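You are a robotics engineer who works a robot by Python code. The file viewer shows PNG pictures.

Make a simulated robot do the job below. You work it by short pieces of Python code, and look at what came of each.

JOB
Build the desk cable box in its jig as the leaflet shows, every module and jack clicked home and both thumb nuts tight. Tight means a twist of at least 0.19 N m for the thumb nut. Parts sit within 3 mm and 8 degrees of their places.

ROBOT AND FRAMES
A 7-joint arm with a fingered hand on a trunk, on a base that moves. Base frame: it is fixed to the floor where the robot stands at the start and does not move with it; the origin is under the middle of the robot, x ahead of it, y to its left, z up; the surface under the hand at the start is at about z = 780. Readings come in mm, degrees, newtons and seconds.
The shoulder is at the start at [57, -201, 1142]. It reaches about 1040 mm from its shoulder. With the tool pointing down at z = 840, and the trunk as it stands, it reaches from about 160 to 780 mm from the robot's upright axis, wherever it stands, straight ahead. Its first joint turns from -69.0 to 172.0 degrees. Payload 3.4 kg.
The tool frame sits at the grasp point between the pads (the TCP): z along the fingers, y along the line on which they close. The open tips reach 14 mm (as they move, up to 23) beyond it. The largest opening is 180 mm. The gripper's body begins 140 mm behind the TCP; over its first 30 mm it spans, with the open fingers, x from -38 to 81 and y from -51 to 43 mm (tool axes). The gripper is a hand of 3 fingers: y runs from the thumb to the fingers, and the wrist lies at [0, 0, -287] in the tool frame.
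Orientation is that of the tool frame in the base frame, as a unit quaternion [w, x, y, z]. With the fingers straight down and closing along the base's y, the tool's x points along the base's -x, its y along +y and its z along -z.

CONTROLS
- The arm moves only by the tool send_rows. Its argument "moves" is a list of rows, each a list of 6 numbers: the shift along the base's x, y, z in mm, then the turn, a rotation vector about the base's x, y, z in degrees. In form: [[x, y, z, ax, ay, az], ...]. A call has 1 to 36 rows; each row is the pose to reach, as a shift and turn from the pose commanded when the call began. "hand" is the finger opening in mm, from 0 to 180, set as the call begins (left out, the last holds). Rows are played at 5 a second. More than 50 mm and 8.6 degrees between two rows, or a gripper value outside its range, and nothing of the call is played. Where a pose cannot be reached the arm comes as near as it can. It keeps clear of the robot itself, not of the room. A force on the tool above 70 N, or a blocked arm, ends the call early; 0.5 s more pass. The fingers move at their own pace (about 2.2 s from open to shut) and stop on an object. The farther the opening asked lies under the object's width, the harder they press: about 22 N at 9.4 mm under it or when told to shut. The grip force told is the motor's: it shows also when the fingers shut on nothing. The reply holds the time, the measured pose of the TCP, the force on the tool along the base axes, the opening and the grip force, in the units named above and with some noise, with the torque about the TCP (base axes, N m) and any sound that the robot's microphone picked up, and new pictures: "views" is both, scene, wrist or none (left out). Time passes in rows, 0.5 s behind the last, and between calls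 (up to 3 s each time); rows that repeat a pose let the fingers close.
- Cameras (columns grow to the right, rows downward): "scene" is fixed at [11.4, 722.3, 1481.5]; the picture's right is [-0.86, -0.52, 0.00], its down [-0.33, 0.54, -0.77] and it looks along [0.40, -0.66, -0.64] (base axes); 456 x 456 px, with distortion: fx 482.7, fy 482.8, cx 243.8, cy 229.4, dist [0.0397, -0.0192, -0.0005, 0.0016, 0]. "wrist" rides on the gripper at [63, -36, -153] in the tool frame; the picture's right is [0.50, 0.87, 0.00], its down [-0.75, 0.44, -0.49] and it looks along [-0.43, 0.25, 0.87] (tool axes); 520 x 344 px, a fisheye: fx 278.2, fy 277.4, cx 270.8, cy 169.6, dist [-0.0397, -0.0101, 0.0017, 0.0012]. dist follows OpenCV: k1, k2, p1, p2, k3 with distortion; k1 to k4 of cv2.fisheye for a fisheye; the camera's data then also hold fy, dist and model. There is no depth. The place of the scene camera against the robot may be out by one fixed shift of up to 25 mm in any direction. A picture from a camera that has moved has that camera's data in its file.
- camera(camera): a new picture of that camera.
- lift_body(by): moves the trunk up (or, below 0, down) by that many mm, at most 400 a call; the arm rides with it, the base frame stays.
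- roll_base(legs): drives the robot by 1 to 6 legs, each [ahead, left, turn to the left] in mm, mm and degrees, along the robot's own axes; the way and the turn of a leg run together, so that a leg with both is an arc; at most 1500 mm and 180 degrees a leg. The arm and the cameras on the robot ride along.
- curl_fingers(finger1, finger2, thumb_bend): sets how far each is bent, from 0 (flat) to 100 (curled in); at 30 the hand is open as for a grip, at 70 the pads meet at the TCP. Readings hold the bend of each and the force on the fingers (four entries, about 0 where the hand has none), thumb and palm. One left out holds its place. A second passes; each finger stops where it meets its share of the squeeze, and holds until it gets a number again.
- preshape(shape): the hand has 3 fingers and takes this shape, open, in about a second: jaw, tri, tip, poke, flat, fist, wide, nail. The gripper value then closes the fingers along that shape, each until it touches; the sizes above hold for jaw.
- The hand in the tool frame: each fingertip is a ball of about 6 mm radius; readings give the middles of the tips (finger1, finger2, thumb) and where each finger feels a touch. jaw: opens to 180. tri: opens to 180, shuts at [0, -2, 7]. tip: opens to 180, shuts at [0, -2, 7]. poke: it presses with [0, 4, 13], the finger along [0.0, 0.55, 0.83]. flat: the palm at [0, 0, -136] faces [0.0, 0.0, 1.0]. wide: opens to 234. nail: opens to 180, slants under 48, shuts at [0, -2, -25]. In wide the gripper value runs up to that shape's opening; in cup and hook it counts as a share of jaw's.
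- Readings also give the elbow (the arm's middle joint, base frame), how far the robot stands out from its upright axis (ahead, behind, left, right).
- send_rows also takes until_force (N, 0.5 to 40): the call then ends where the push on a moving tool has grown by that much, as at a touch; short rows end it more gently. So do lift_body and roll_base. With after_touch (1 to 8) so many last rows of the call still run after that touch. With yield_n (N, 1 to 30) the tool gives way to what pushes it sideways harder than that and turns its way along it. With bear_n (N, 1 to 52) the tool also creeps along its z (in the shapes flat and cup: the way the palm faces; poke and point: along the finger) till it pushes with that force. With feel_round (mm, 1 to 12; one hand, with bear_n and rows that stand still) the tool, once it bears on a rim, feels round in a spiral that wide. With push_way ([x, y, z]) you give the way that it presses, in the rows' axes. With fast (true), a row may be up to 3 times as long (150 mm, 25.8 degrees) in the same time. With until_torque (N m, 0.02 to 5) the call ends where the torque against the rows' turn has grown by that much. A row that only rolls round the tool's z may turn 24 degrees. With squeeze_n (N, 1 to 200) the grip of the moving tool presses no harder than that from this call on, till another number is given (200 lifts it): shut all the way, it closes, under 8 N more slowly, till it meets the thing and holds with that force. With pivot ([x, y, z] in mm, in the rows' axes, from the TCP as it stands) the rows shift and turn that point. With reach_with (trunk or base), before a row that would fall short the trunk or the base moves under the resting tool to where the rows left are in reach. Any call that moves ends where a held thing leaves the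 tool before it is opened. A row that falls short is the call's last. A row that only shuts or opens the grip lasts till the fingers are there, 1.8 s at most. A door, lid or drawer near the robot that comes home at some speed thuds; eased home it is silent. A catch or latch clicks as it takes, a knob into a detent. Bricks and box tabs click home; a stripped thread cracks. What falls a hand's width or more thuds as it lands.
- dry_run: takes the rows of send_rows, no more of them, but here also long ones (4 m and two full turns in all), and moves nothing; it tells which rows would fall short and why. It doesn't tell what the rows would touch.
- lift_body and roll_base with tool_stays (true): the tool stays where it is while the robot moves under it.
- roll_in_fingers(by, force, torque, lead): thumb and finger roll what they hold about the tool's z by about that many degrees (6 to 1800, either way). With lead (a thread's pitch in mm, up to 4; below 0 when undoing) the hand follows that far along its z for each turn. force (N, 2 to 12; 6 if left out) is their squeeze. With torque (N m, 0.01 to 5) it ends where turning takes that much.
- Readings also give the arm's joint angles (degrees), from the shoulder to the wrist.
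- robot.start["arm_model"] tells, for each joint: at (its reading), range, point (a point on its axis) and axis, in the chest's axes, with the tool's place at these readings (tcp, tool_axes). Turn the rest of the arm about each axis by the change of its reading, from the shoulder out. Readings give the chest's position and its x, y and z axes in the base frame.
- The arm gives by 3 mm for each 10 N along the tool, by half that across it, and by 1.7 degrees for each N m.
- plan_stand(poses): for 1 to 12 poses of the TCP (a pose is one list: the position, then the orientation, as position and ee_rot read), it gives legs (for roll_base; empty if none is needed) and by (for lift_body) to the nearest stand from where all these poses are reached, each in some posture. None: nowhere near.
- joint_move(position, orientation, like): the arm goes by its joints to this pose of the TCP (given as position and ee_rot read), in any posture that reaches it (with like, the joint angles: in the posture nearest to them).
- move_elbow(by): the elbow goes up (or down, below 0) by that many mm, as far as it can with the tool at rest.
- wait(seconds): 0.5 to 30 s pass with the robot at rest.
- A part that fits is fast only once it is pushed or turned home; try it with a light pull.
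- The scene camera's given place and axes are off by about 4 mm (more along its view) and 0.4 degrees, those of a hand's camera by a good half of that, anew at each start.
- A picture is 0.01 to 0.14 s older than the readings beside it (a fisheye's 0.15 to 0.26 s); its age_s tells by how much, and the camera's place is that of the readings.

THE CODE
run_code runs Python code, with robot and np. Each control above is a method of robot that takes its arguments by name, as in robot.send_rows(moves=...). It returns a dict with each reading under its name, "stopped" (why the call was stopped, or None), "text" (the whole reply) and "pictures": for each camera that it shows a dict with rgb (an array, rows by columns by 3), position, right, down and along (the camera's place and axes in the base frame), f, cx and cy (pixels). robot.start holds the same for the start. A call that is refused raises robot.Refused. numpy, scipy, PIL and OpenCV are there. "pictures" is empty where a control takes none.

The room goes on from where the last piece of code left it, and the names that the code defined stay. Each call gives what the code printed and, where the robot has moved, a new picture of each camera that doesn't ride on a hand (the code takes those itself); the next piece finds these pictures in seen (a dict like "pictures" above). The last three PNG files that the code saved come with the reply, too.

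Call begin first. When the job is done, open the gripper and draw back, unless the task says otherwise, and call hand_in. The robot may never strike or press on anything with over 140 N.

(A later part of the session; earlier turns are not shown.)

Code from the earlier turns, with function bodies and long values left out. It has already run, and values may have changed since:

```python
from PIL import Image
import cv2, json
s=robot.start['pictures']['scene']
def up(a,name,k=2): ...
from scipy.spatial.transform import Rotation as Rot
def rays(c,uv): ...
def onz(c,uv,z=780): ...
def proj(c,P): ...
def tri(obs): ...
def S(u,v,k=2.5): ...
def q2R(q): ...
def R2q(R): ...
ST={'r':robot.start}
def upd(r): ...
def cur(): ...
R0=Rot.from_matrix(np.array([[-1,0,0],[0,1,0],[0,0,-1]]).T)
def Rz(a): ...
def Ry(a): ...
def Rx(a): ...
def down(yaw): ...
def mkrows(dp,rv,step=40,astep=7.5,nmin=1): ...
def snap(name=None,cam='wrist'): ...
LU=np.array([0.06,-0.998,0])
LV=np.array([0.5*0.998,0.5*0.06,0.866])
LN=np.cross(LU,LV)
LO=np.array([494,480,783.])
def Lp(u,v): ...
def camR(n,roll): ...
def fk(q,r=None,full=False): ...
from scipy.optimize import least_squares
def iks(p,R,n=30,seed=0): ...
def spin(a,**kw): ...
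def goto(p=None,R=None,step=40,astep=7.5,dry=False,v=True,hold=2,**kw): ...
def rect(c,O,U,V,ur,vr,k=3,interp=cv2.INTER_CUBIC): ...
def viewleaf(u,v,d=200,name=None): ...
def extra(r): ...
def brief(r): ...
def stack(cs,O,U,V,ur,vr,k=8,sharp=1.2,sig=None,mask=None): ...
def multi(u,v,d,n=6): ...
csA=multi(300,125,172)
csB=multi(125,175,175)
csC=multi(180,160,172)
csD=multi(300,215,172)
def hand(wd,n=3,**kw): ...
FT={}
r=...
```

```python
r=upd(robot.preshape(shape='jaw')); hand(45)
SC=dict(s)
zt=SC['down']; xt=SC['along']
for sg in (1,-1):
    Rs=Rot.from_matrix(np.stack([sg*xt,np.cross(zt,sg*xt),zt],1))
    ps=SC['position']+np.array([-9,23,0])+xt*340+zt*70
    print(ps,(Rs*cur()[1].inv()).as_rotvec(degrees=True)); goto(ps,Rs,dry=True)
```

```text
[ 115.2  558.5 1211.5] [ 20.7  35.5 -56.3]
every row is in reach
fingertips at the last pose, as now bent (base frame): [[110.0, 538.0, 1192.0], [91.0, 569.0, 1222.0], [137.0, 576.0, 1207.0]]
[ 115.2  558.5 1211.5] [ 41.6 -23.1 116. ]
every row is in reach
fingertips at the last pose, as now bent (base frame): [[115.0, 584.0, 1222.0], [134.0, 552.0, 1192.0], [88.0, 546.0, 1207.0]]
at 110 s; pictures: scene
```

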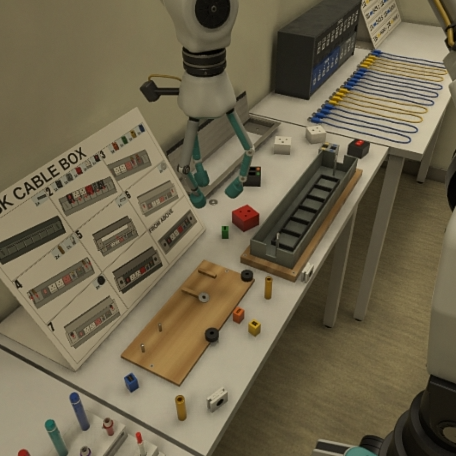

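```python
Rs=Rot.from_matrix(np.stack([xt,np.cross(zt,xt),zt],1))
goto(ps,Rs)
ims=[]
def side():
    c=snap(cam='scene'); c=dict(c); c['position']=c['position']+np.array([-9,23,0])
    p,R=cur()
    im=rect(c,p,R.apply([0,-1,0]),R.apply([0,0,-1]),(-30,80),(-25,110),4).copy()
    im=np.clip(im*1.4,0,255).astype(np.uint8)
    for u in range(-30,80,10): cv2.line(im,((u+30)*4,0),((u+30)*4,539),(255,255,0) if u==0 else (90,90,160),1)
    for v in range(-20,110,10): cv2.line(im,(0,(110-v)*4),(439,(110-v)*4),(255,255,0) if v==0 else (90,90,160),1)
    return im
for wd in (80,45,15):
    hand(wd); ims.append(side())
upd(robot.preshape(shape='nail'))
for wd in (60,40,15):
    hand(wd); ims.append(side())
Image.fromarray(np.vstack([np.hstack(ims[:3]),np.hstack(ims[3:])])).save('a.png')
```

```text
t=113.2 p=[ 115.3  555.1 1212.4] ypr=[121.7 -39.4  -0.4] F=[-0.7  0.2  1. ] T=[-0.04, 0.04, -0.02] w=43.6 g=0.0 j7=34.9 mean force: [0.06, 0.42, -0.01] | joints allow a turn about the tool's z of: [160.0, -250.0]
at 124 s; pictures: scene, a.png
```

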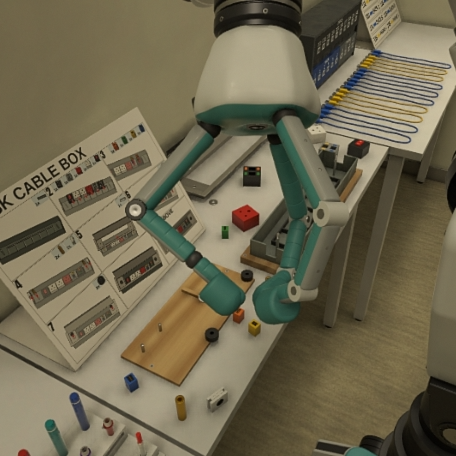

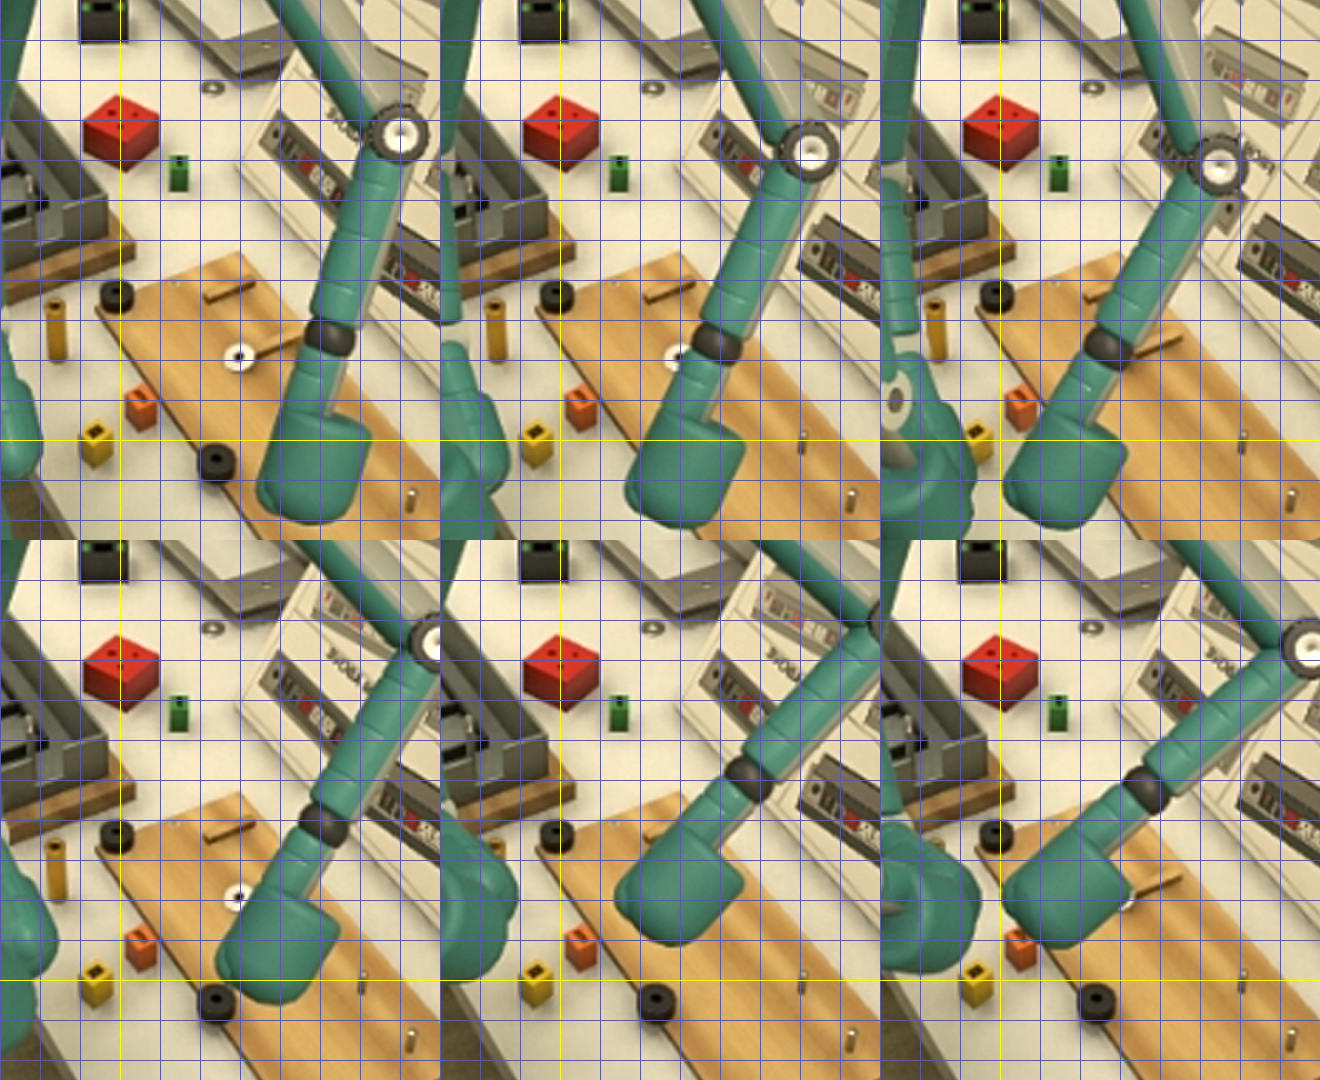

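```python
upd(robot.preshape(shape='jaw')); hand(180)
goto([330,380,1100],down(150),hold=2)
goto([330,380,960],down(150)); c1=snap('s1')
goto([330,230,960],down(150)); c2=snap('s2')
up(c1['rgb'],'a.png',2.5); up(c2['rgb'],'b.png',2.5)
print(ST['r']['joint angles'])
```

```text
t=127.3 p=[ 328.5  381.8 1100.5] ypr=[149.9  -0.3   0.2] F=[ 0.8 -0.1 -0.1] T=[0.01, 0.0, -0.01] w=179.7 g=0.1 j7=5.8 mean force: [1.05, -0.53, -0.13] | joints allow a turn about the tool's z of: [180.0, -200.0]
t=129.1 p=[332.  382.7 958. ] ypr=[149.9  -0.   -0.1] F=[-0.1 -0.1 -0.2] T=[-0.01, 0.0, -0.01] w=179.7 g=0.0 j7=12.0 mean force: [0.01, -0.14, -0.52] | joints allow a turn about the tool's z of: [190.0, -200.0]
t=130.9 p=[327.7 230.2 962.4] ypr=[150.    0.3   0.1] F=[ 0.  -0.2 -0.3] T=[-0.02, 0.0, -0.02] w=179.7 g=0.0 j7=11.0 mean force: [0.06, -0.51, 0.15] | joints allow a turn about the tool's z of: [180.0, -190.0]
[143.9, 23.9, -128.2, 118.5, -55.3, 61.3, 11.0]
at 131 s; pictures: scene, a.png, b.png
```

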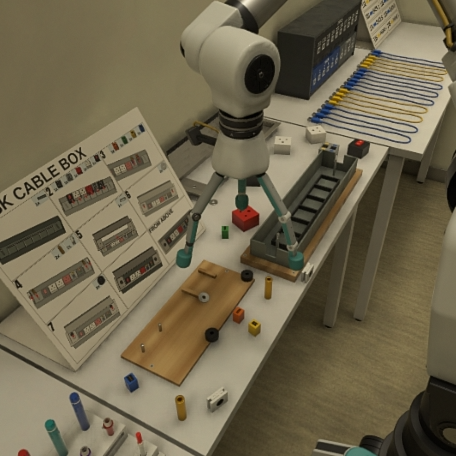

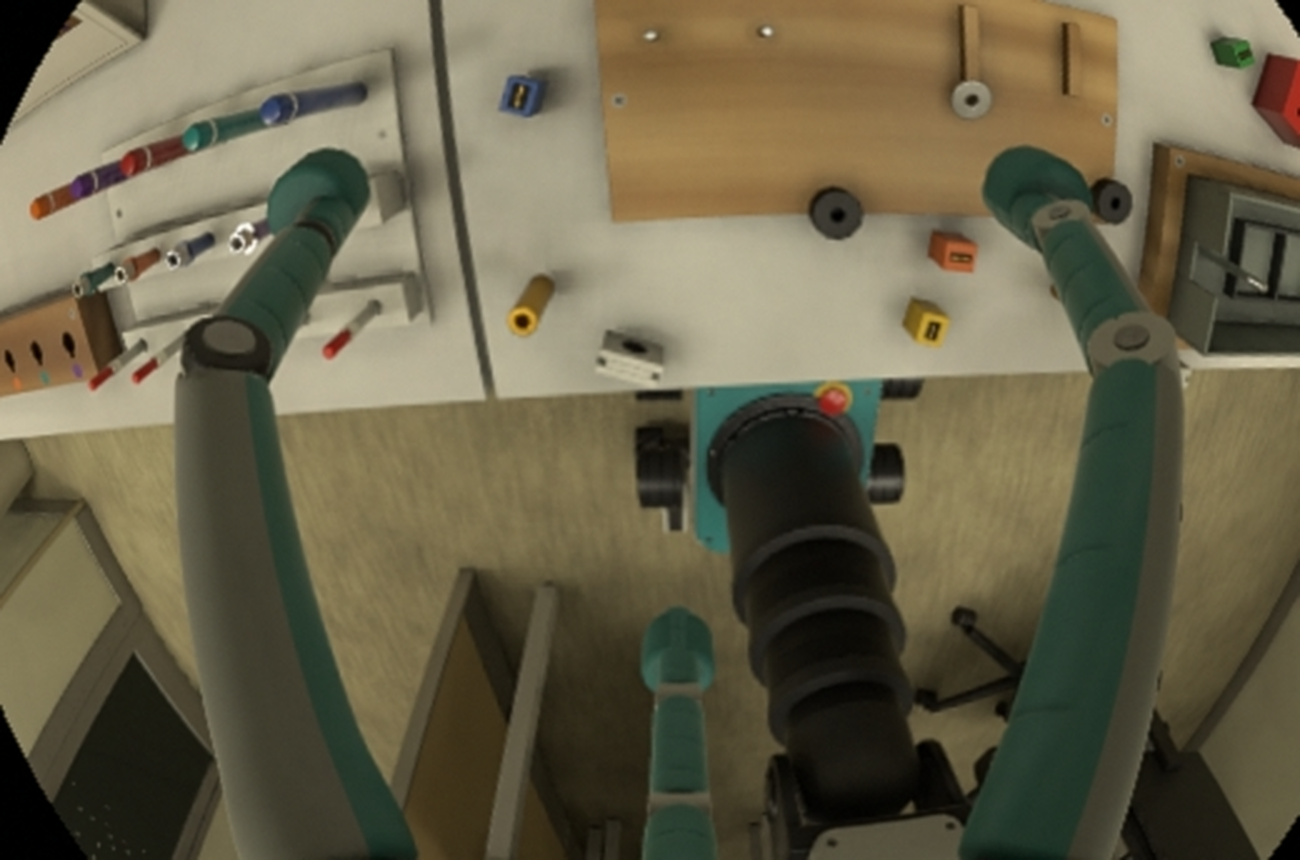

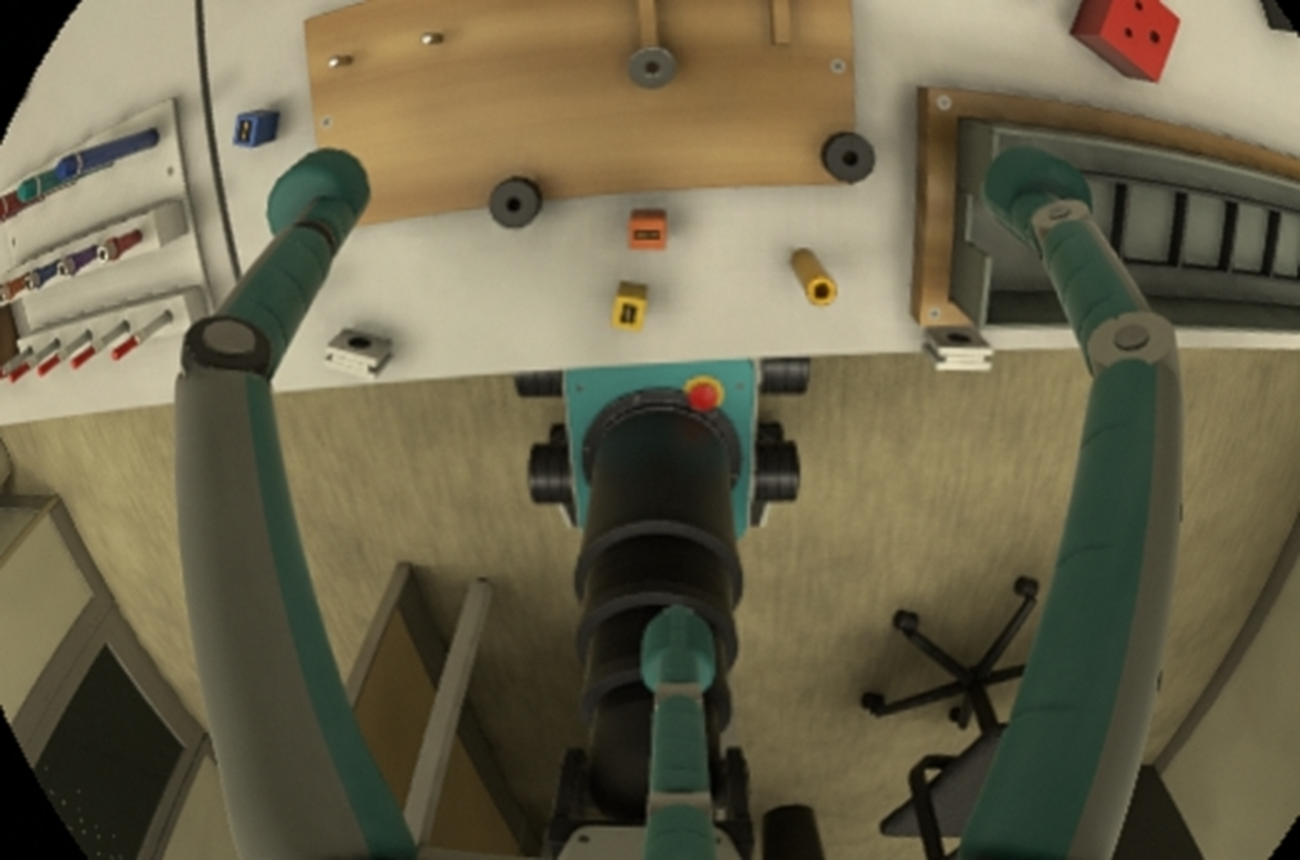

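```python
print(onz(c2,[S(905,622),S(1028,590),S(872,703)],30), onz(c2,[S(403,565),S(483,580)],0))
goto([380,230,1020],down(150))
r=upd(robot.roll_base(legs=[[25,-200,0]])); print(brief(r),r['robot x, y, heading'])
goto([350,-20,960],down(150)); c1=snap('s3')
goto([370,-270,960],down(150)); c2=snap('s4')
up(c1['rgb'],'a.png',2.5); up(c2['rgb'],'b.png',2.5)
```

```text
[[ -737.2  -300.6    30. ]
 [ -666.   -612.9    30. ]
 [-1047.1  -280.3    30. ]] [[-589.3  850.4    0. ]
 [-621.6  661.7    0. ]]
t=131.9 p=[ 380.3  227.4 1019.3] ypr=[150.   -0.   -0.1] F=[ 0.9 -0.4  0. ] T=[0.01, 0.02, 0.0] w=179.7 g=0.0 j7=1.9 mean force: [0.4, 0.16, 0.53] | joints allow a turn about the tool's z of: [180.0, -190.0]
t=133.9 p=[ 404.3   20.1 1019.2] ypr=[149.6   0.1  -0.1] F=[-0.5 -0.2 -0.4] T=[-0.01, -0.02, -0.03] w=179.7 g=0.1 j7=2.0  [-36.9, 43.3, 0.2]
t=135.7 p=[348.2 -19.  960.8] ypr=[150.1  -0.2   0.1] F=[0.  1.3 0. ] T=[0.01, 0.01, 0.04] w=179.7 g=0.2 j7=10.3 mean force: [-0.1, -0.18, 0.13] | joints allow a turn about the tool's z of: [170.0, -190.0]
t=137.9 p=[ 369.9 -273.4  962.5] ypr=[150.2  -0.   -0.1] F=[0.  0.1 0.4] T=[-0.01, 0.03, 0.0] w=179.7 g=0.1 j7=-20.0 mean force: [-0.34, -0.63, -0.22] | joints allow a turn about the tool's z of: [190.0, -150.0]
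at 138 s; pictures: scene, a.png, b.png
```

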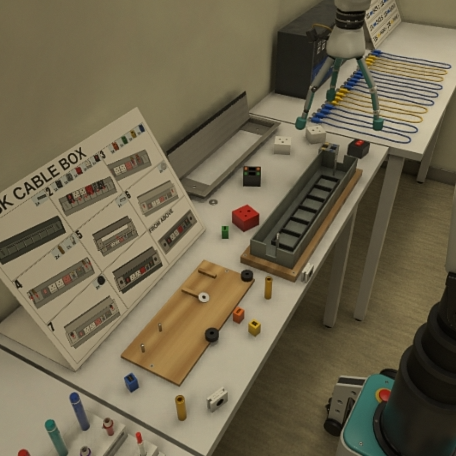

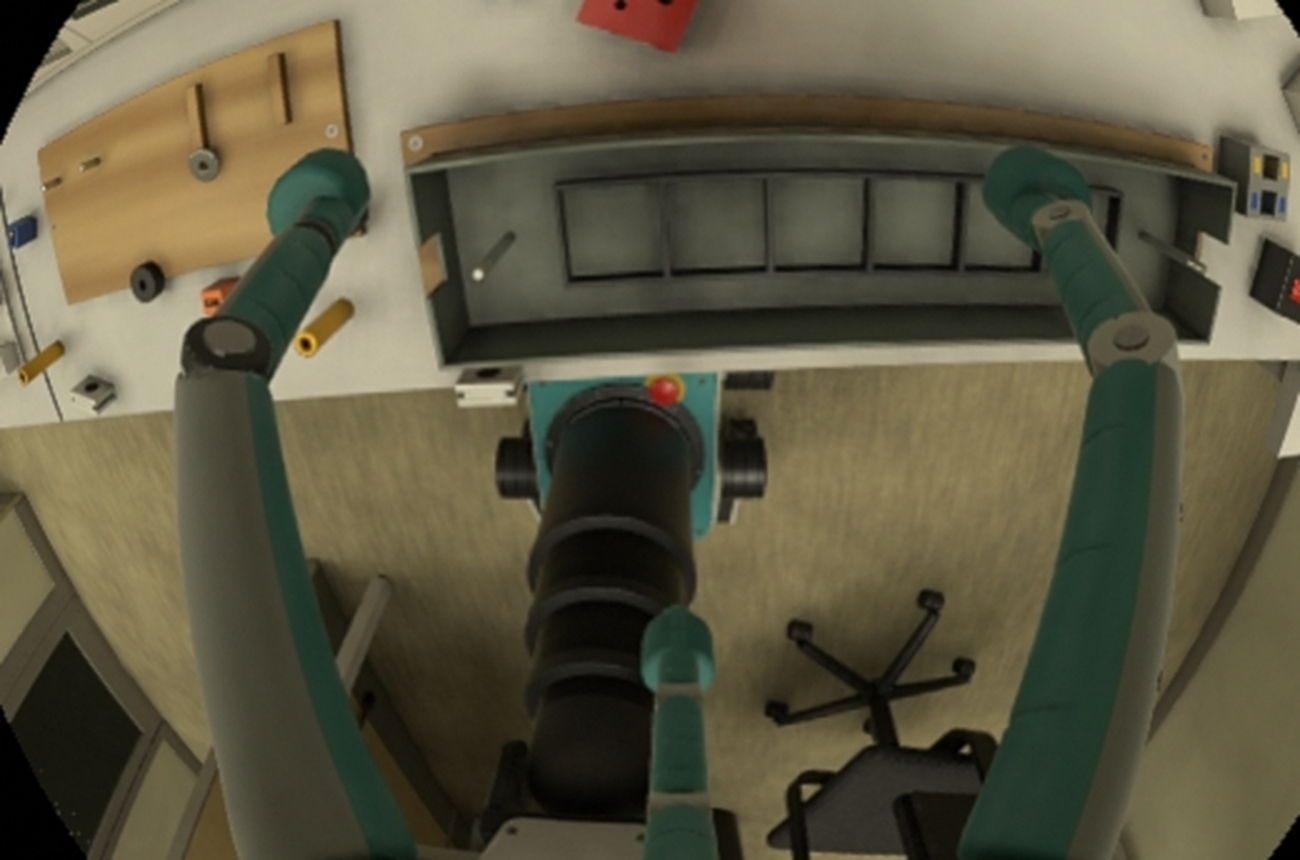

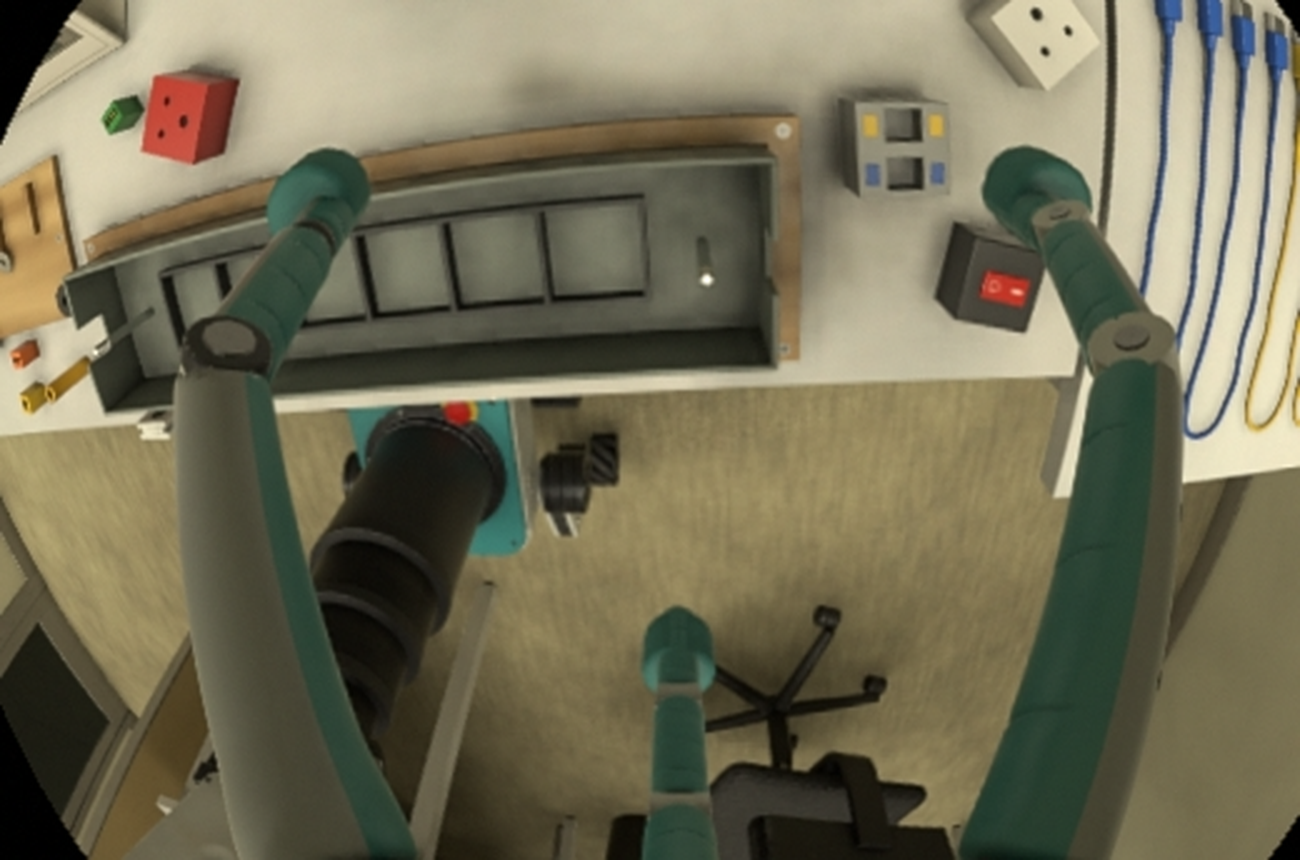

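```python
cs=[robot.camera(camera='wrist') for i in range(8)]
print(cs[0].keys())
np.set_printoptions(precision=3)
for r in cs: c=r['pictures']['wrist']; print(c['position'],c['along'],c['right'],c['age_s'])
for i in range(5):
    r=robot.wait(seconds=0.5); print(r['time_s'],r['position'],r['ee_rot'],r['joint angles'],r['chest position'])
np.set_printoptions(precision=1)
upd(r)
```

```text
dict_keys(['stopped', 'text', 'taken', 'pictures'])
[ 443.  -271.6 1115.9] [-0.489 -0.001 -0.872] [ 0.004 -1.    -0.001] 0.204
[ 443.  -271.6 1115.9] [-0.489 -0.001 -0.872] [ 0.004 -1.    -0.001] 0.204
[ 443.  -271.6 1115.9] [-0.489 -0.001 -0.872] [ 0.004 -1.    -0.001] 0.204
[ 443.  -271.6 1115.9] [-0.489 -0.001 -0.872] [ 0.004 -1.    -0.001] 0.204
[ 443.  -271.6 1115.9] [-0.489 -0.001 -0.872] [ 0.004 -1.    -0.001] 0.204
[ 443.  -271.6 1115.9] [-0.489 -0.001 -0.872] [ 0.004 -1.    -0.001] 0.204
[ 443.  -271.6 1115.9] [-0.489 -0.001 -0.872] [ 0.004 -1.    -0.001] 0.204
[ 443.  -271.6 1115.9] [-0.489 -0.001 -0.872] [ 0.004 -1.    -0.001] 0.204
138.4 [370.1, -273.9, 962.3] [-0.001, 0.966, -0.257, 0.001] [139.9, 75.5, -123.3, 118.3, -77.3, 93.3, -20.0] [0.7, 38.6, 1154.2]
138.9 [371.7, -272.0, 961.0] [0.0, 0.967, -0.257, 0.002] [139.8, 75.5, -123.3, 118.3, -77.3, 93.2, -20.1] [0.8, 38.5, 1154.2]
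139.4 [371.7, -272.0, 961.0] [0.0, 0.967, -0.257, 0.002] [139.8, 75.5, -123.3, 118.3, -77.3, 93.2, -20.1] [0.8, 38.5, 1154.2]
139.9 [371.7, -272.0, 961.0] [0.0, 0.967, -0.257, 0.002] [139.8, 75.5, -123.3, 118.3, -77.3, 93.2, -20.1] [0.8, 38.4, 1154.2]
140.4 [371.7, -271.9, 961.0] [0.0, 0.967, -0.257, 0.002] [139.8, 75.5, -123.3, 118.3, -77.3, 93.2, -20.0] [0.8, 38.4, 1154.2]
at 140 s; pictures: scene
```

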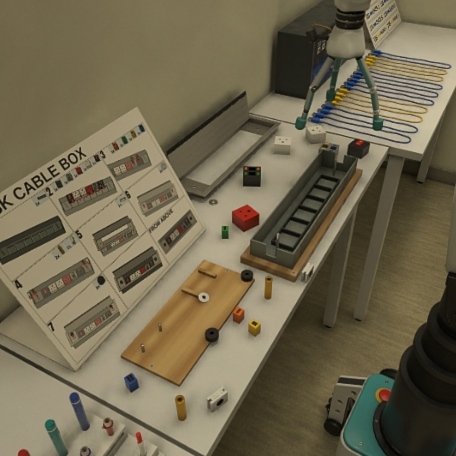

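```python
def settle(maxn=5,tol=0.25):
    p=cur()[0]
    for i in range(maxn):
        r=upd(robot.wait(seconds=0.6)); q=np.array(r['position'])
        if i>0 and np.linalg.norm(q-p)<tol: break
        p=q
    return r
def go(p=None,yaw=None,R=None,v=True,fine=False,**kw):
    if yaw is not None:
        R=down(yaw)
    r=goto(p,R,v=False,**kw); ex=extra(r); st=r['stopped']
    if st or 'out of reach' in ex or 'ound' in ex or 'heard' in ex: print('!!',brief(r))
    r2=settle()
    if fine and p is not None and not st:
        for k in range(2):
            if np.linalg.norm(cur()[0]-p)>0.4:
                goto(p,R,v=False); r2=settle()
    if v: print(brief(r2).split('joints allow')[0])
    return r
def yawnow(): return (cur()[1]*R0.inv()).as_euler('ZYX',degrees=True)[0]
def turn_to(yaw,p=None):
    # unwrapped yaw through joint 7's range
    j7=ST['r']['joint angles'][6]; y0=yawnow()
    d=(yaw-y0+180)%360-180
    cands=[x for x in (d-360,d,d+360) if abs(j7-x)<168]
    d=min(cands,key=abs) if cands else d
    z=np.array([0,0,1.])
    while abs(d)>1e-6:
        e=float(np.clip(d,-160,160)); d-=e
        n=int(np.ceil(abs(e)/18))
        upd(robot.send_rows(moves=[[0,0,0,0,0,e*(i+1)/n] for i in range(n)]))
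    settle()
CAL=[]
for p,yw in (([400,-330,950],150),([400,-330,950],60),([400,-330,950],240),([400,-330,950],-30),([400,-40,950],-30),([400,-40,950],240),([400,-40,950],150),([400,-40,950],60)):
    turn_to(yw); go(p,yw); CAL.append(snap())
Image.fromarray(np.vstack([np.hstack([CAL[i]['rgb'],CAL[i+1]['rgb']]) for i in (0,2,4,6)])).save('a.png')
```

```text
t=145.1 p=[ 403.2 -329.1  950.3] ypr=[150.2   0.3   0.1] F=[1.1 0.3 0. ] T=[-0.02, -0.05, 0.02] w=179.7 g=0.1 j7=-30.4 mean force: [0.04, -0.06, 0.13]
t=150.1 p=[ 399.3 -330.2  951.5] ypr=[60.  0.  0.] F=[-0.1  0.1  1. ] T=[0.0, -0.03, 0.0] w=179.7 g=0.1 j7=59.6 mean force: [0.36, -0.18, -0.39]
t=156.4 p=[ 399.3 -329.6  950.2] ypr=[-119.7    0.1    0.3] F=[-0.2  0.5  0.2] T=[0.02, 0.04, 0.0] w=179.7 g=0.1 j7=-120.2 mean force: [0.26, 0.19, -0.06]
t=163.8 p=[ 398.2 -330.3  949.2] ypr=[-30.1  -0.1   0.3] F=[0.5 0.5 0.3] T=[-0.02, -0.01, 0.0] w=179.7 g=0.0 j7=150.1 mean force: [-0.03, 0.43, 0.46]
t=169.6 p=[400.  -37.7 950.5] ypr=[-29.9   0.    0. ] F=[ 0.1 -0.2 -0.2] T=[-0.03, 0.03, -0.03] w=179.7 g=0.0 j7=172.5 mean force: [-0.12, -0.07, -0.17]
t=177.3 p=[400.1 -41.1 950.2] ypr=[-119.5    0.1    0.2] F=[-1.2  0.   0.2] T=[0.02, 0.0, 0.01] w=179.7 g=0.0 j7=-80.1 mean force: [-0.18, -0.31, 0.31]
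t=182.2 p=[400.3 -37.5 948.8] ypr=[149.8  -0.3  -0.3] F=[0.5 0.5 0.3] T=[-0.01, -0.02, -0.03] w=179.7 g=0.0 j7=8.8 mean force: [-0.01, -0.04, 0.09]
t=187.0 p=[400.  -41.  950.8] ypr=[60.   0.2 -0. ] F=[-0.6  0.8 -0.5] T=[-0.02, -0.03, 0.0] w=179.7 g=0.0 j7=96.6 mean force: [0.18, 0.35, 0.21]
at 187 s; pictures: scene, a.png
```

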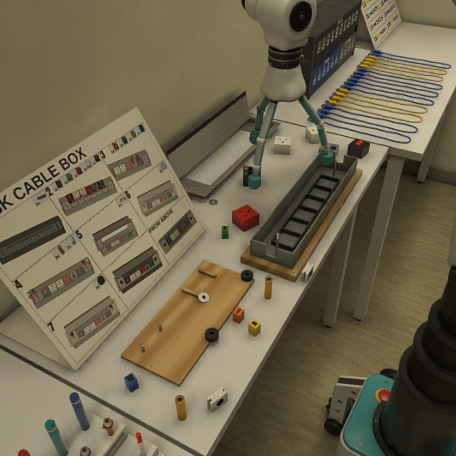

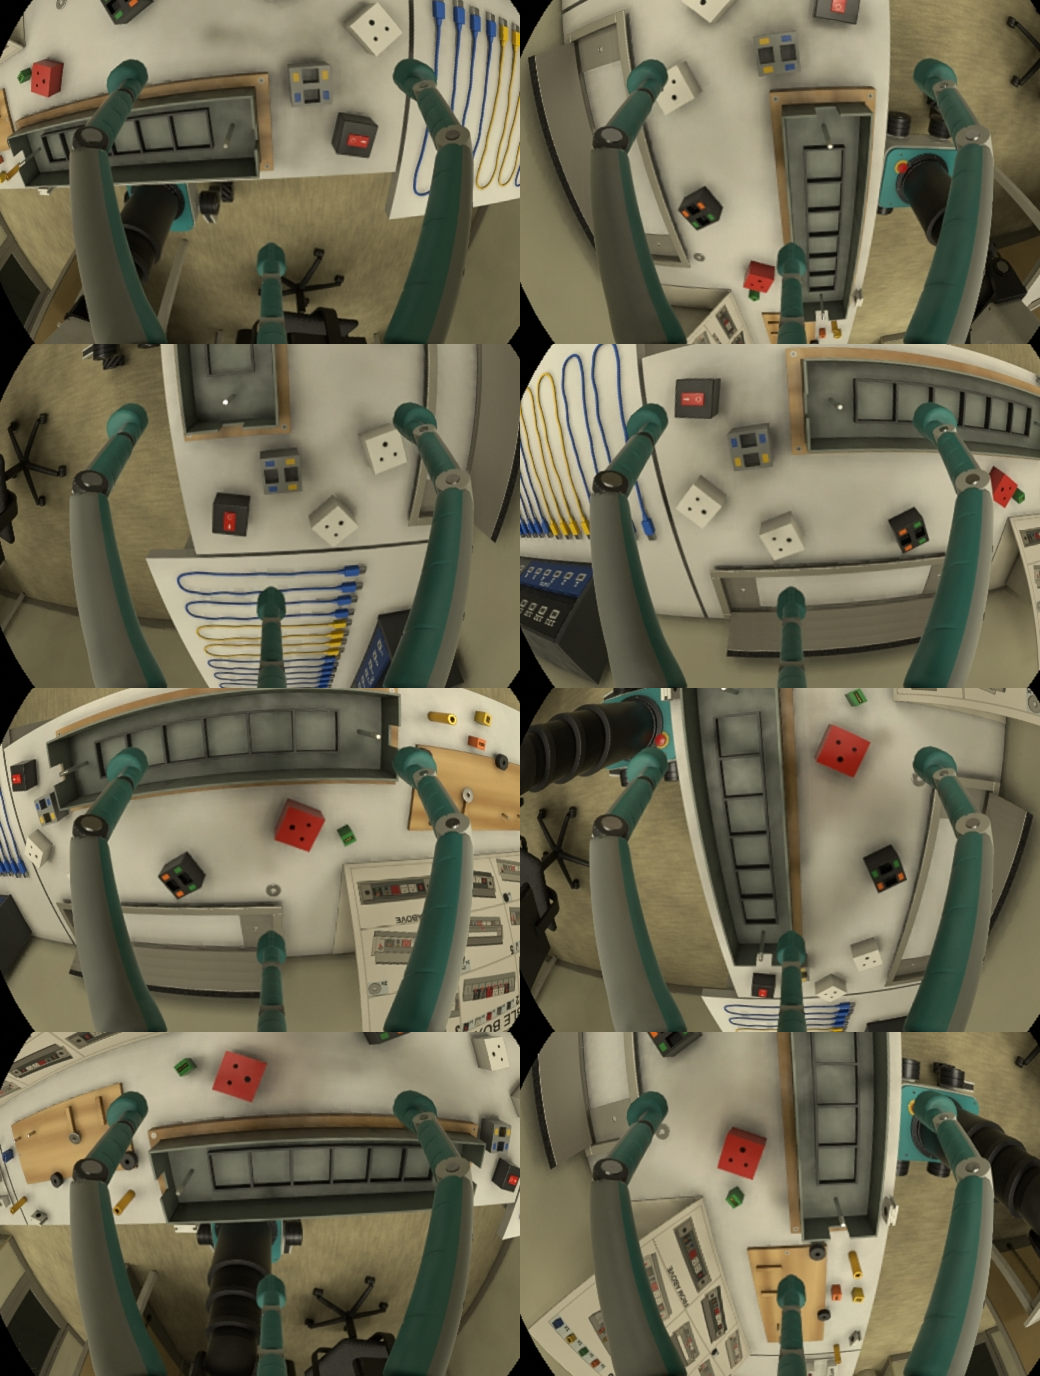

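```python
from PIL import ImageDraw
def top(c,xr,yr,z,k=3,grid=20,gain=1.25):
    # picture: right = -y, up = +x
    im=rect(c,[0,0,z],[0,-1,0],[1,0,0],(-yr[1],-yr[0]),xr,k)
    im=Image.fromarray(np.clip(im*gain,0,255).astype(np.uint8))
    if grid:
        d=ImageDraw.Draw(im,'RGBA')
        for x in range(int(np.ceil(xr[0]/grid))*grid,int(xr[1])+1,grid):
            v=(xr[1]-x)*k; d.line([(0,v),(im.width,v)],fill=(0,255,255,60)); d.text((2,v),str(x),fill=(255,0,255,255))
        for y in range(int(np.ceil(yr[0]/grid))*grid,int(yr[1])+1,grid):
            u=(yr[1]-y)*k; d.line([(u,0),(u,im.height)],fill=(0,255,255,60)); d.text((u+1,2),str(y),fill=(255,0,255,255))
    return np.array(im)
def sv(a,n='a.png'): Image.fromarray(a).save(n)
sv(top(CAL[3],(270,620),(-510,-120),812,3.3),'a.png'); sv(top(CAL[4],(250,620),(-220,180),812,3.3),'b.png')
```

```text
at 187 s; pictures: a.png, b.png
```

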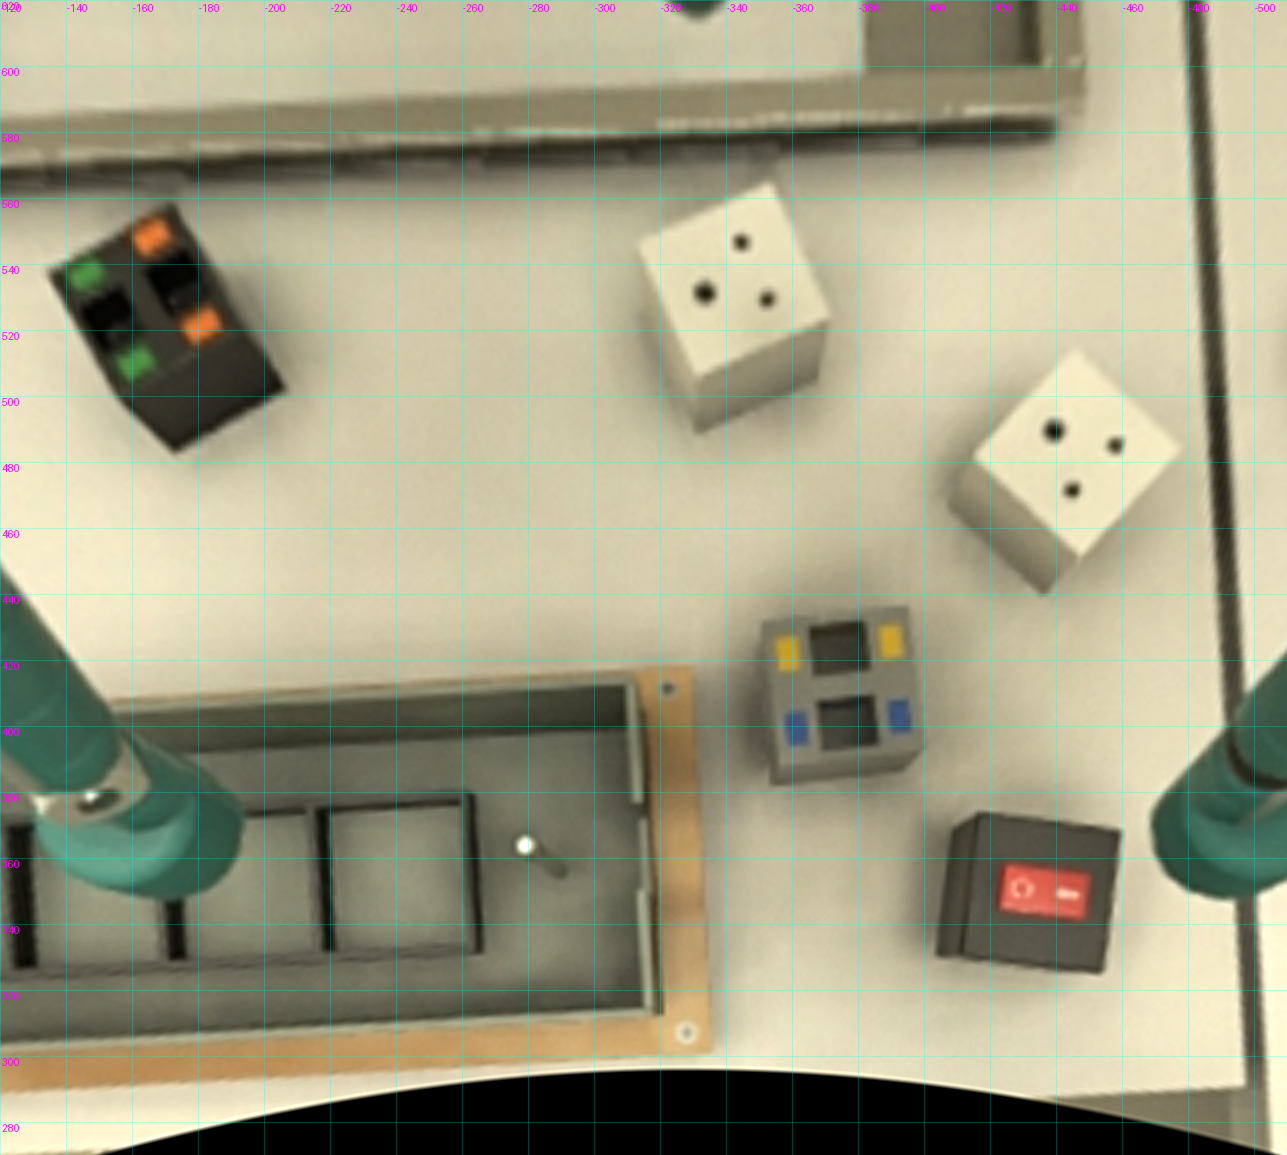

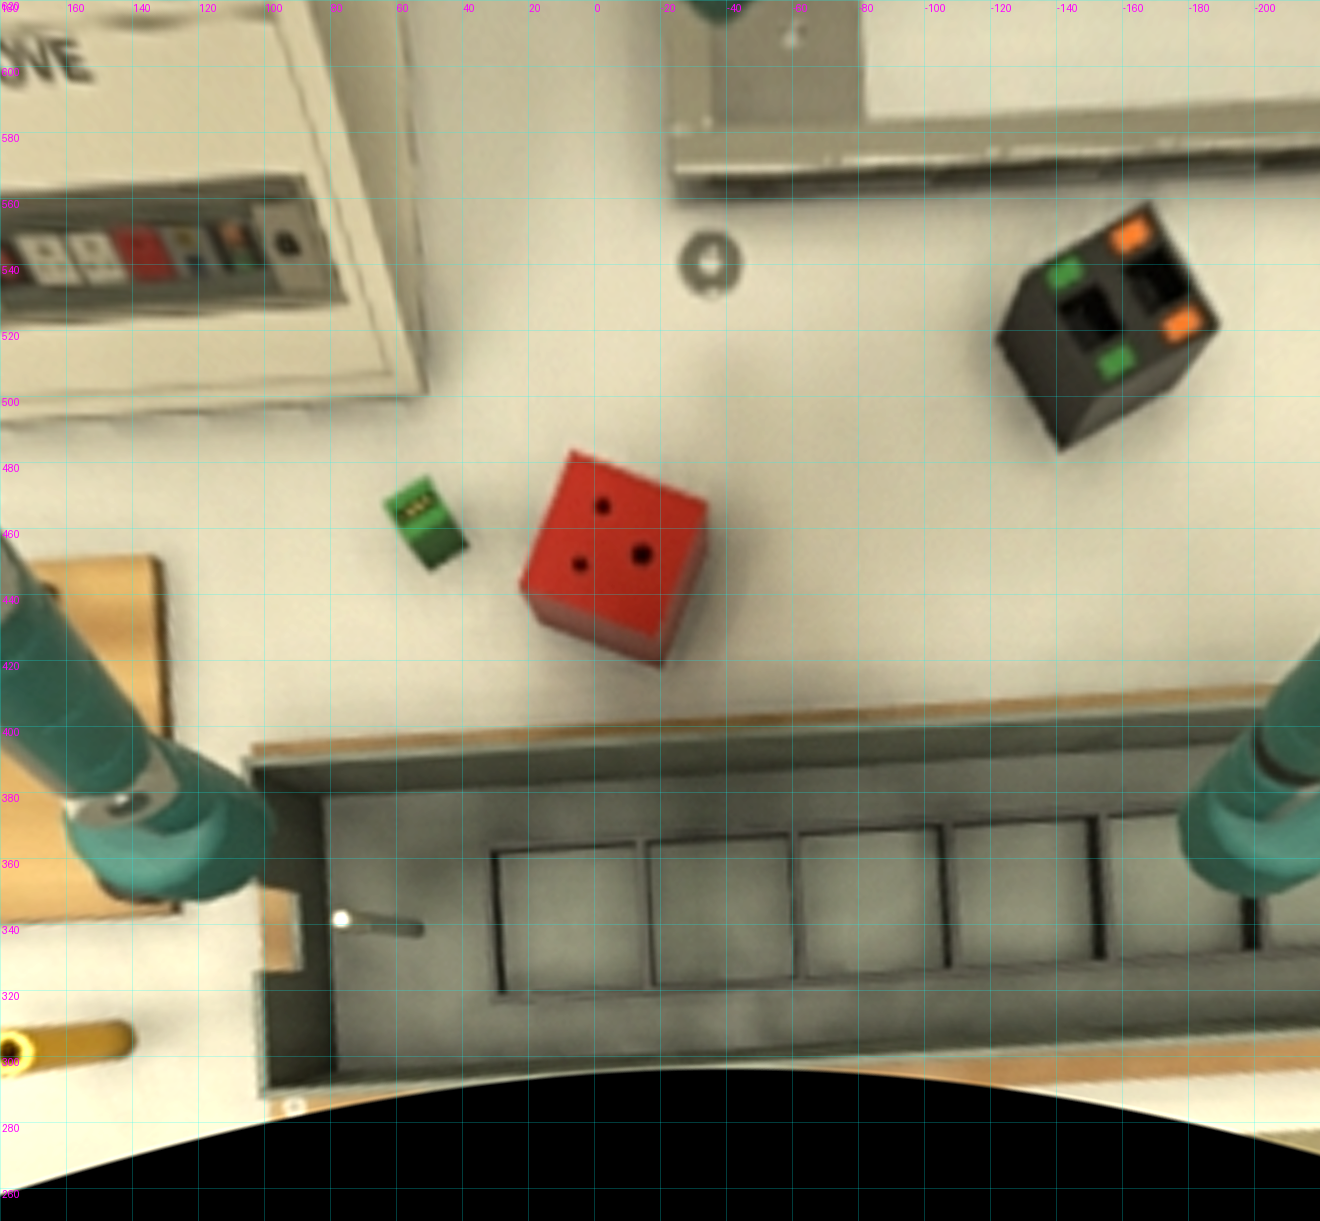

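```python
def score(im,kind):
    f=im.astype(np.float32); R_,G,B=f[...,0],f[...,1],f[...,2]
    if kind=='dark': return -R_
    if kind=='bright': return G
    if kind=='orange': return R_-B
    if kind=='yellow': return (R_+G)/2-B
    if kind=='green': return G-(R_+B)/2
    if kind=='blue': return B-R_
def blob(c,P,kind,rad=6,k=5):
    P=np.array(P,float)
    uv=proj(c,P)[0]
    if not(8<uv[0]<512 and 8<uv[1]<336): return None
    W=rad+6
    im=rect(c,P,[1,0,0],[0,-1,0],(-W,W+1e-3),(-W-1e-3,W),k)
    f=im.astype(float)
    teal=(f[...,1]>f[...,0]*1.35)&(f[...,2]>f[...,0]*1.15)&(f[...,1]>f[...,2])&(f[...,1]>35)
    if teal.mean()>0.03: return None
    sc=cv2.GaussianBlur(score(im,kind),(0,0),k*0.5)
    yy,xx=np.mgrid[:sc.shape[0],:sc.shape[1]]; X=xx/k-W;Y=yy/k-W
    m=np.hypot(X,Y)<rad
    i=np.argmax(np.where(m,sc,-1e9)); pk=sc.flat[i]; bg=np.median(sc)
    if pk-bg<18: return None
    th=(pk+bg)/2
    n,lab=cv2.connectedComponents((sc>th).astype(np.uint8)); mm=lab==lab.flat[i]
    area=mm.sum()/k/k
    if area>110 or mm[0].any() or mm[-1].any() or mm[:,0].any() or mm[:,-1].any(): return None
    wt=(sc-th)*mm
    Q=P+np.array([(wt*X).sum()/wt.sum(),(wt*Y).sum()/wt.sum(),0])
    return proj(c,Q)[0]
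FE={'w1a':([531.5,-333.5,812],'dark'),'w1b':([546.5,-344.5,812],'dark'),'w1c':([529.5,-352.5,812],'dark'),
'w2a':([489.5,-439,812],'dark'),'w2b':([485,-458,812],'dark'),'w2c':([471.5,-445,812],'dark'),
'ra':([452,-14.5,812],'dark'),'rb':([466.5,-2.5,812],'dark'),'rc':([449,4.5,812],'dark'),
'gy1':([422,-358.5,812],'yellow'),'gy2':([425.5,-390,812],'yellow'),'gb1':([399.5,-361,812],'blue'),'gb2':([403,-392.5,812],'blue'),
'ko1':([549,-164,812],'orange'),'ko2':([521.5,-180,812],'orange'),'kg1':([537.5,-144,812],'green'),'kg2':([510,-159.5,812],'green')}
OB=[]
for i,c in enumerate(CAL):
    for n,(P,kd) in FE.items():
        uv=blob(c,P,kd,rad=7)
        if uv is not None: OB.append((i,n,uv))
print(len(OB))
def corr(c,x):
    # x: shift (right,down,along) mm, rotvec in camera axes deg
    B=np.stack([c['right'],c['down'],c['along']],1)
    U,_,Vt=np.linalg.svd(B);B=U@Vt
    B2=B@Rot.from_rotvec(np.radians(x[3:6])).as_matrix()
    d=dict(c); d['position']=c['position']+B@x[:3]; d['right'],d['down'],d['along']=B2.T
    if len(x)>6: d['f']=c['f']*(1+x[6]/100); d['fy']=c['fy']*(1+x[6]/100)
    return d
names=list(FE)
def ba(CAL,OB,nx=6):
    def f(z):
        x=z[:nx];P=z[nx:].reshape(-1,3);cc=[corr(c,x) for c in CAL]
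        return np.r_[np.concatenate([proj(cc[i],P[names.index(n)])[0]-uv for i,n,uv in OB]),x[:3]*0.05,x[3:]*0.2]
    z0=np.r_[np.zeros(nx),np.array([FE[n][0] for n in names],float).ravel()]
    print('rms0',np.sqrt(np.mean(f(z0)**2)))
    o=least_squares(f,z0,loss='soft_l1',f_scale=0.3)
    res=o.fun[:2*len(OB)].reshape(-1,2)
    print('x',np.round(o.x[:nx],2).tolist(),'rms',np.sqrt(np.mean(res**2)),'med',np.median(np.abs(res)))
    return o.x[:nx],o.x[nx:].reshape(-1,3),res
X,PP,res=ba(CAL,OB)
for n,p in zip(names,PP): print(n,p,sum(o[1]==n for o in OB))
for i in range(len(CAL)):
    m=[j for j,o in enumerate(OB) if o[0]==i]; print(i,len(m),np.round(np.median(res[m],0),2).tolist(),np.round(np.abs(res[m]).max(),2))
ba(CAL,OB,7);
```

```text
92
rms0 1.3058138915077333
x [-0.12, 0.42, -3.03, -0.3, 0.07, 0.17] rms 0.3017418888004906 med 0.16334499710073658
w1a [ 534.4 -333.1  812. ] 5
w1b [ 549.7 -344.2  812.4] 4
w1c [ 532.3 -352.   812.2] 5
w2a [ 491.4 -439.9  812.4] 5
w2b [ 487.  -458.5  812.5] 5
w2c [ 473.1 -445.2  812.6] 5
ra [453.8 -13.1 812.6] 7
rb [468.6  -1.2 812.6] 7
rc [450.9   5.7 812.4] 7
gy1 [ 423.2 -358.3  812.6] 6
gy2 [ 426.7 -389.7  812.6] 6
gb1 [ 400.2 -360.9  812.7] 6
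gb2 [ 403.9 -392.4  812.4] 6
ko1 [ 551.8 -163.4  812.5] 4
ko2 [ 524.3 -179.   812.5] 4
kg1 [ 540.3 -143.5  812.2] 5
kg2 [ 512.7 -158.7  812.8] 5
0 11 [0.33, -0.28] 0.61
1 13 [0.01, 0.29] 0.5
2 10 [-0.12, 0.15] 0.33
3 17 [0.13, -0.12] 0.47
4 14 [0.02, 0.03] 0.57
5 13 [-0.56, 0.03] 0.89
6 10 [0.22, -0.19] 0.51
7 4 [-0.68, 0.46] 0.88
rms0 1.3023910444894522
x [-0.12, 1.52, -2.78, -0.32, 0.08, 0.17, -0.5] rms 0.29193390499089383 med 0.14121698860598286
at 187 s; pictures: none, as the robot has not moved
```

```python
def addcal(p,R):
    go(p,R=R); c=snap(); CAL.append(c); i=len(CAL)-1
    for n,P in zip(names,PP):
        uv=blob(corr(c,X),P,FE[n][1],rad=5)
        if uv is not None: OB.append((i,n,uv))
turn_to(150)
addcal([470,-380,930],Ry(25)*down(150))
addcal([440,-380,930],Ry(-25)*down(150))
addcal([440,-330,930],Rx(-22)*down(150))
addcal([470,-400,930],Rx(22)*down(150))
addcal([470,-400,890],down(150))
addcal([470,-380,890],down(90))
X,PP,res=ba(CAL,OB)
for n,p in zip(names,PP): print(n,p,sum(o[1]==n for o in OB))
for i in range(len(CAL)):
    m=[j for j,o in enumerate(OB) if o[0]==i]; print(i,len(m),np.round(np.median(res[m],0),2).tolist(),np.round(np.abs(res[m]).max(),2))
X7,_,_=ba(CAL,OB,7);print(_.shape)
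up(CAL[-2]['rgb'],'a.png',2.5)
```

```text
t=193.4 p=[ 469.3 -381.7  927.7] ypr=[147.5 -21.6  13. ] F=[-0.1 -0.8  0.7] T=[0.0, -0.01, -0.01] w=179.7 g=0.0 j7=-51.2 mean force: [0.02, -0.17, 0.21]
t=196.6 p=[ 441.9 -380.4  931.9] ypr=[147.3  21.7 -13.1] F=[ 0.6  0.  -0.2] T=[0.0, 0.01, 0.0] w=179.7 g=0.0 j7=-36.1 mean force: [0.18, -0.16, -0.26]
t=200.2 p=[ 440.2 -328.   929.1] ypr=[151.9  11.   19.2] F=[ 0.3 -0.5 -0.1] T=[0.0, 0.07, -0.01] w=179.7 g=0.1 j7=-17.0 mean force: [0.06, -0.18, -0.41]
t=203.0 p=[ 471.7 -399.   929.1] ypr=[152.2 -10.9 -19.1] F=[ 0.3  0.5 -0.6] T=[-0.01, -0.01, -0.03] w=179.7 g=0.1 j7=-60.4 mean force: [-0.25, 0.02, 0.13]
t=205.5 p=[ 469.6 -399.8  890. ] ypr=[149.9  -0.3  -0.4] F=[-0.5  0.  -0.5] T=[0.0, -0.04, 0.02] w=179.7 g=0.2 j7=-44.4 mean force: [-0.03, 0.16, -0.24]
t=208.8 p=[ 468.2 -382.1  892. ] ypr=[90.1  0.4  0.2] F=[-0.5 -0.1  0.5] T=[0.01, -0.03, 0.01] w=179.7 g=0.0 j7=18.8 mean force: [0.01, -0.12, 0.25]
rms0 1.8226731854021432
x [0.38, -0.02, -3.44, -0.48, 0.06, 0.05] rms 0.5577809763483642 med 0.2803793094515399
w1a [ 534.  -332.2  814.2] 10
w1b [ 549.3 -343.2  814.5] 8
w1c [ 532.  -351.   814.2] 10
w2a [ 491.7 -438.7  814.3] 11
w2b [ 487.3 -457.2  814.3] 11
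w2c [ 473.5 -444.1  814.4] 11
ra [453.5 -13.3 814. ] 12
rb [468.4  -1.3 813.8] 11
rc [450.7   5.5 813.7] 11
gy1 [ 423.6 -357.8  814. ] 12
gy2 [ 427.1 -389.1  814.1] 12
gb1 [ 400.7 -360.4  814. ] 12
gb2 [ 404.3 -391.7  814.1] 12
ko1 [ 551.5 -163.   814. ] 10
ko2 [ 524.2 -178.5  814. ] 9
kg1 [ 540.1 -142.9  813.9] 11
kg2 [ 512.6 -158.5  814. ] 10
0 11 [-0.16, -0.74] 1.01
1 13 [-0.45, 0.36] 0.74
2 10 [0.09, -0.27] 0.47
3 17 [0.25, 0.11] 0.65
4 14 [-0.13, -0.1] 0.46
5 13 [-0.8, 0.02] 1.02
6 10 [0.75, -0.04] 0.98
7 4 [-1.01, 0.24] 1.12
8 14 [-0.55, 0.31] 1.19
9 16 [-0.12, 0.12] 0.39
10 13 [0.03, 0.26] 0.59
11 16 [0.22, 0.75] 1.09
12 15 [1.15, -1.39] 1.71
13 17 [0.09, -0.62] 0.78
rms0 1.8202282839858597
x [0.28, 0.01, -2.03, -0.47, 0.08, 0.06, -0.32] rms 0.5522692856242335 med 0.28922916665310083
(183, 2)
at 209 s; pictures: scene, a.png
```

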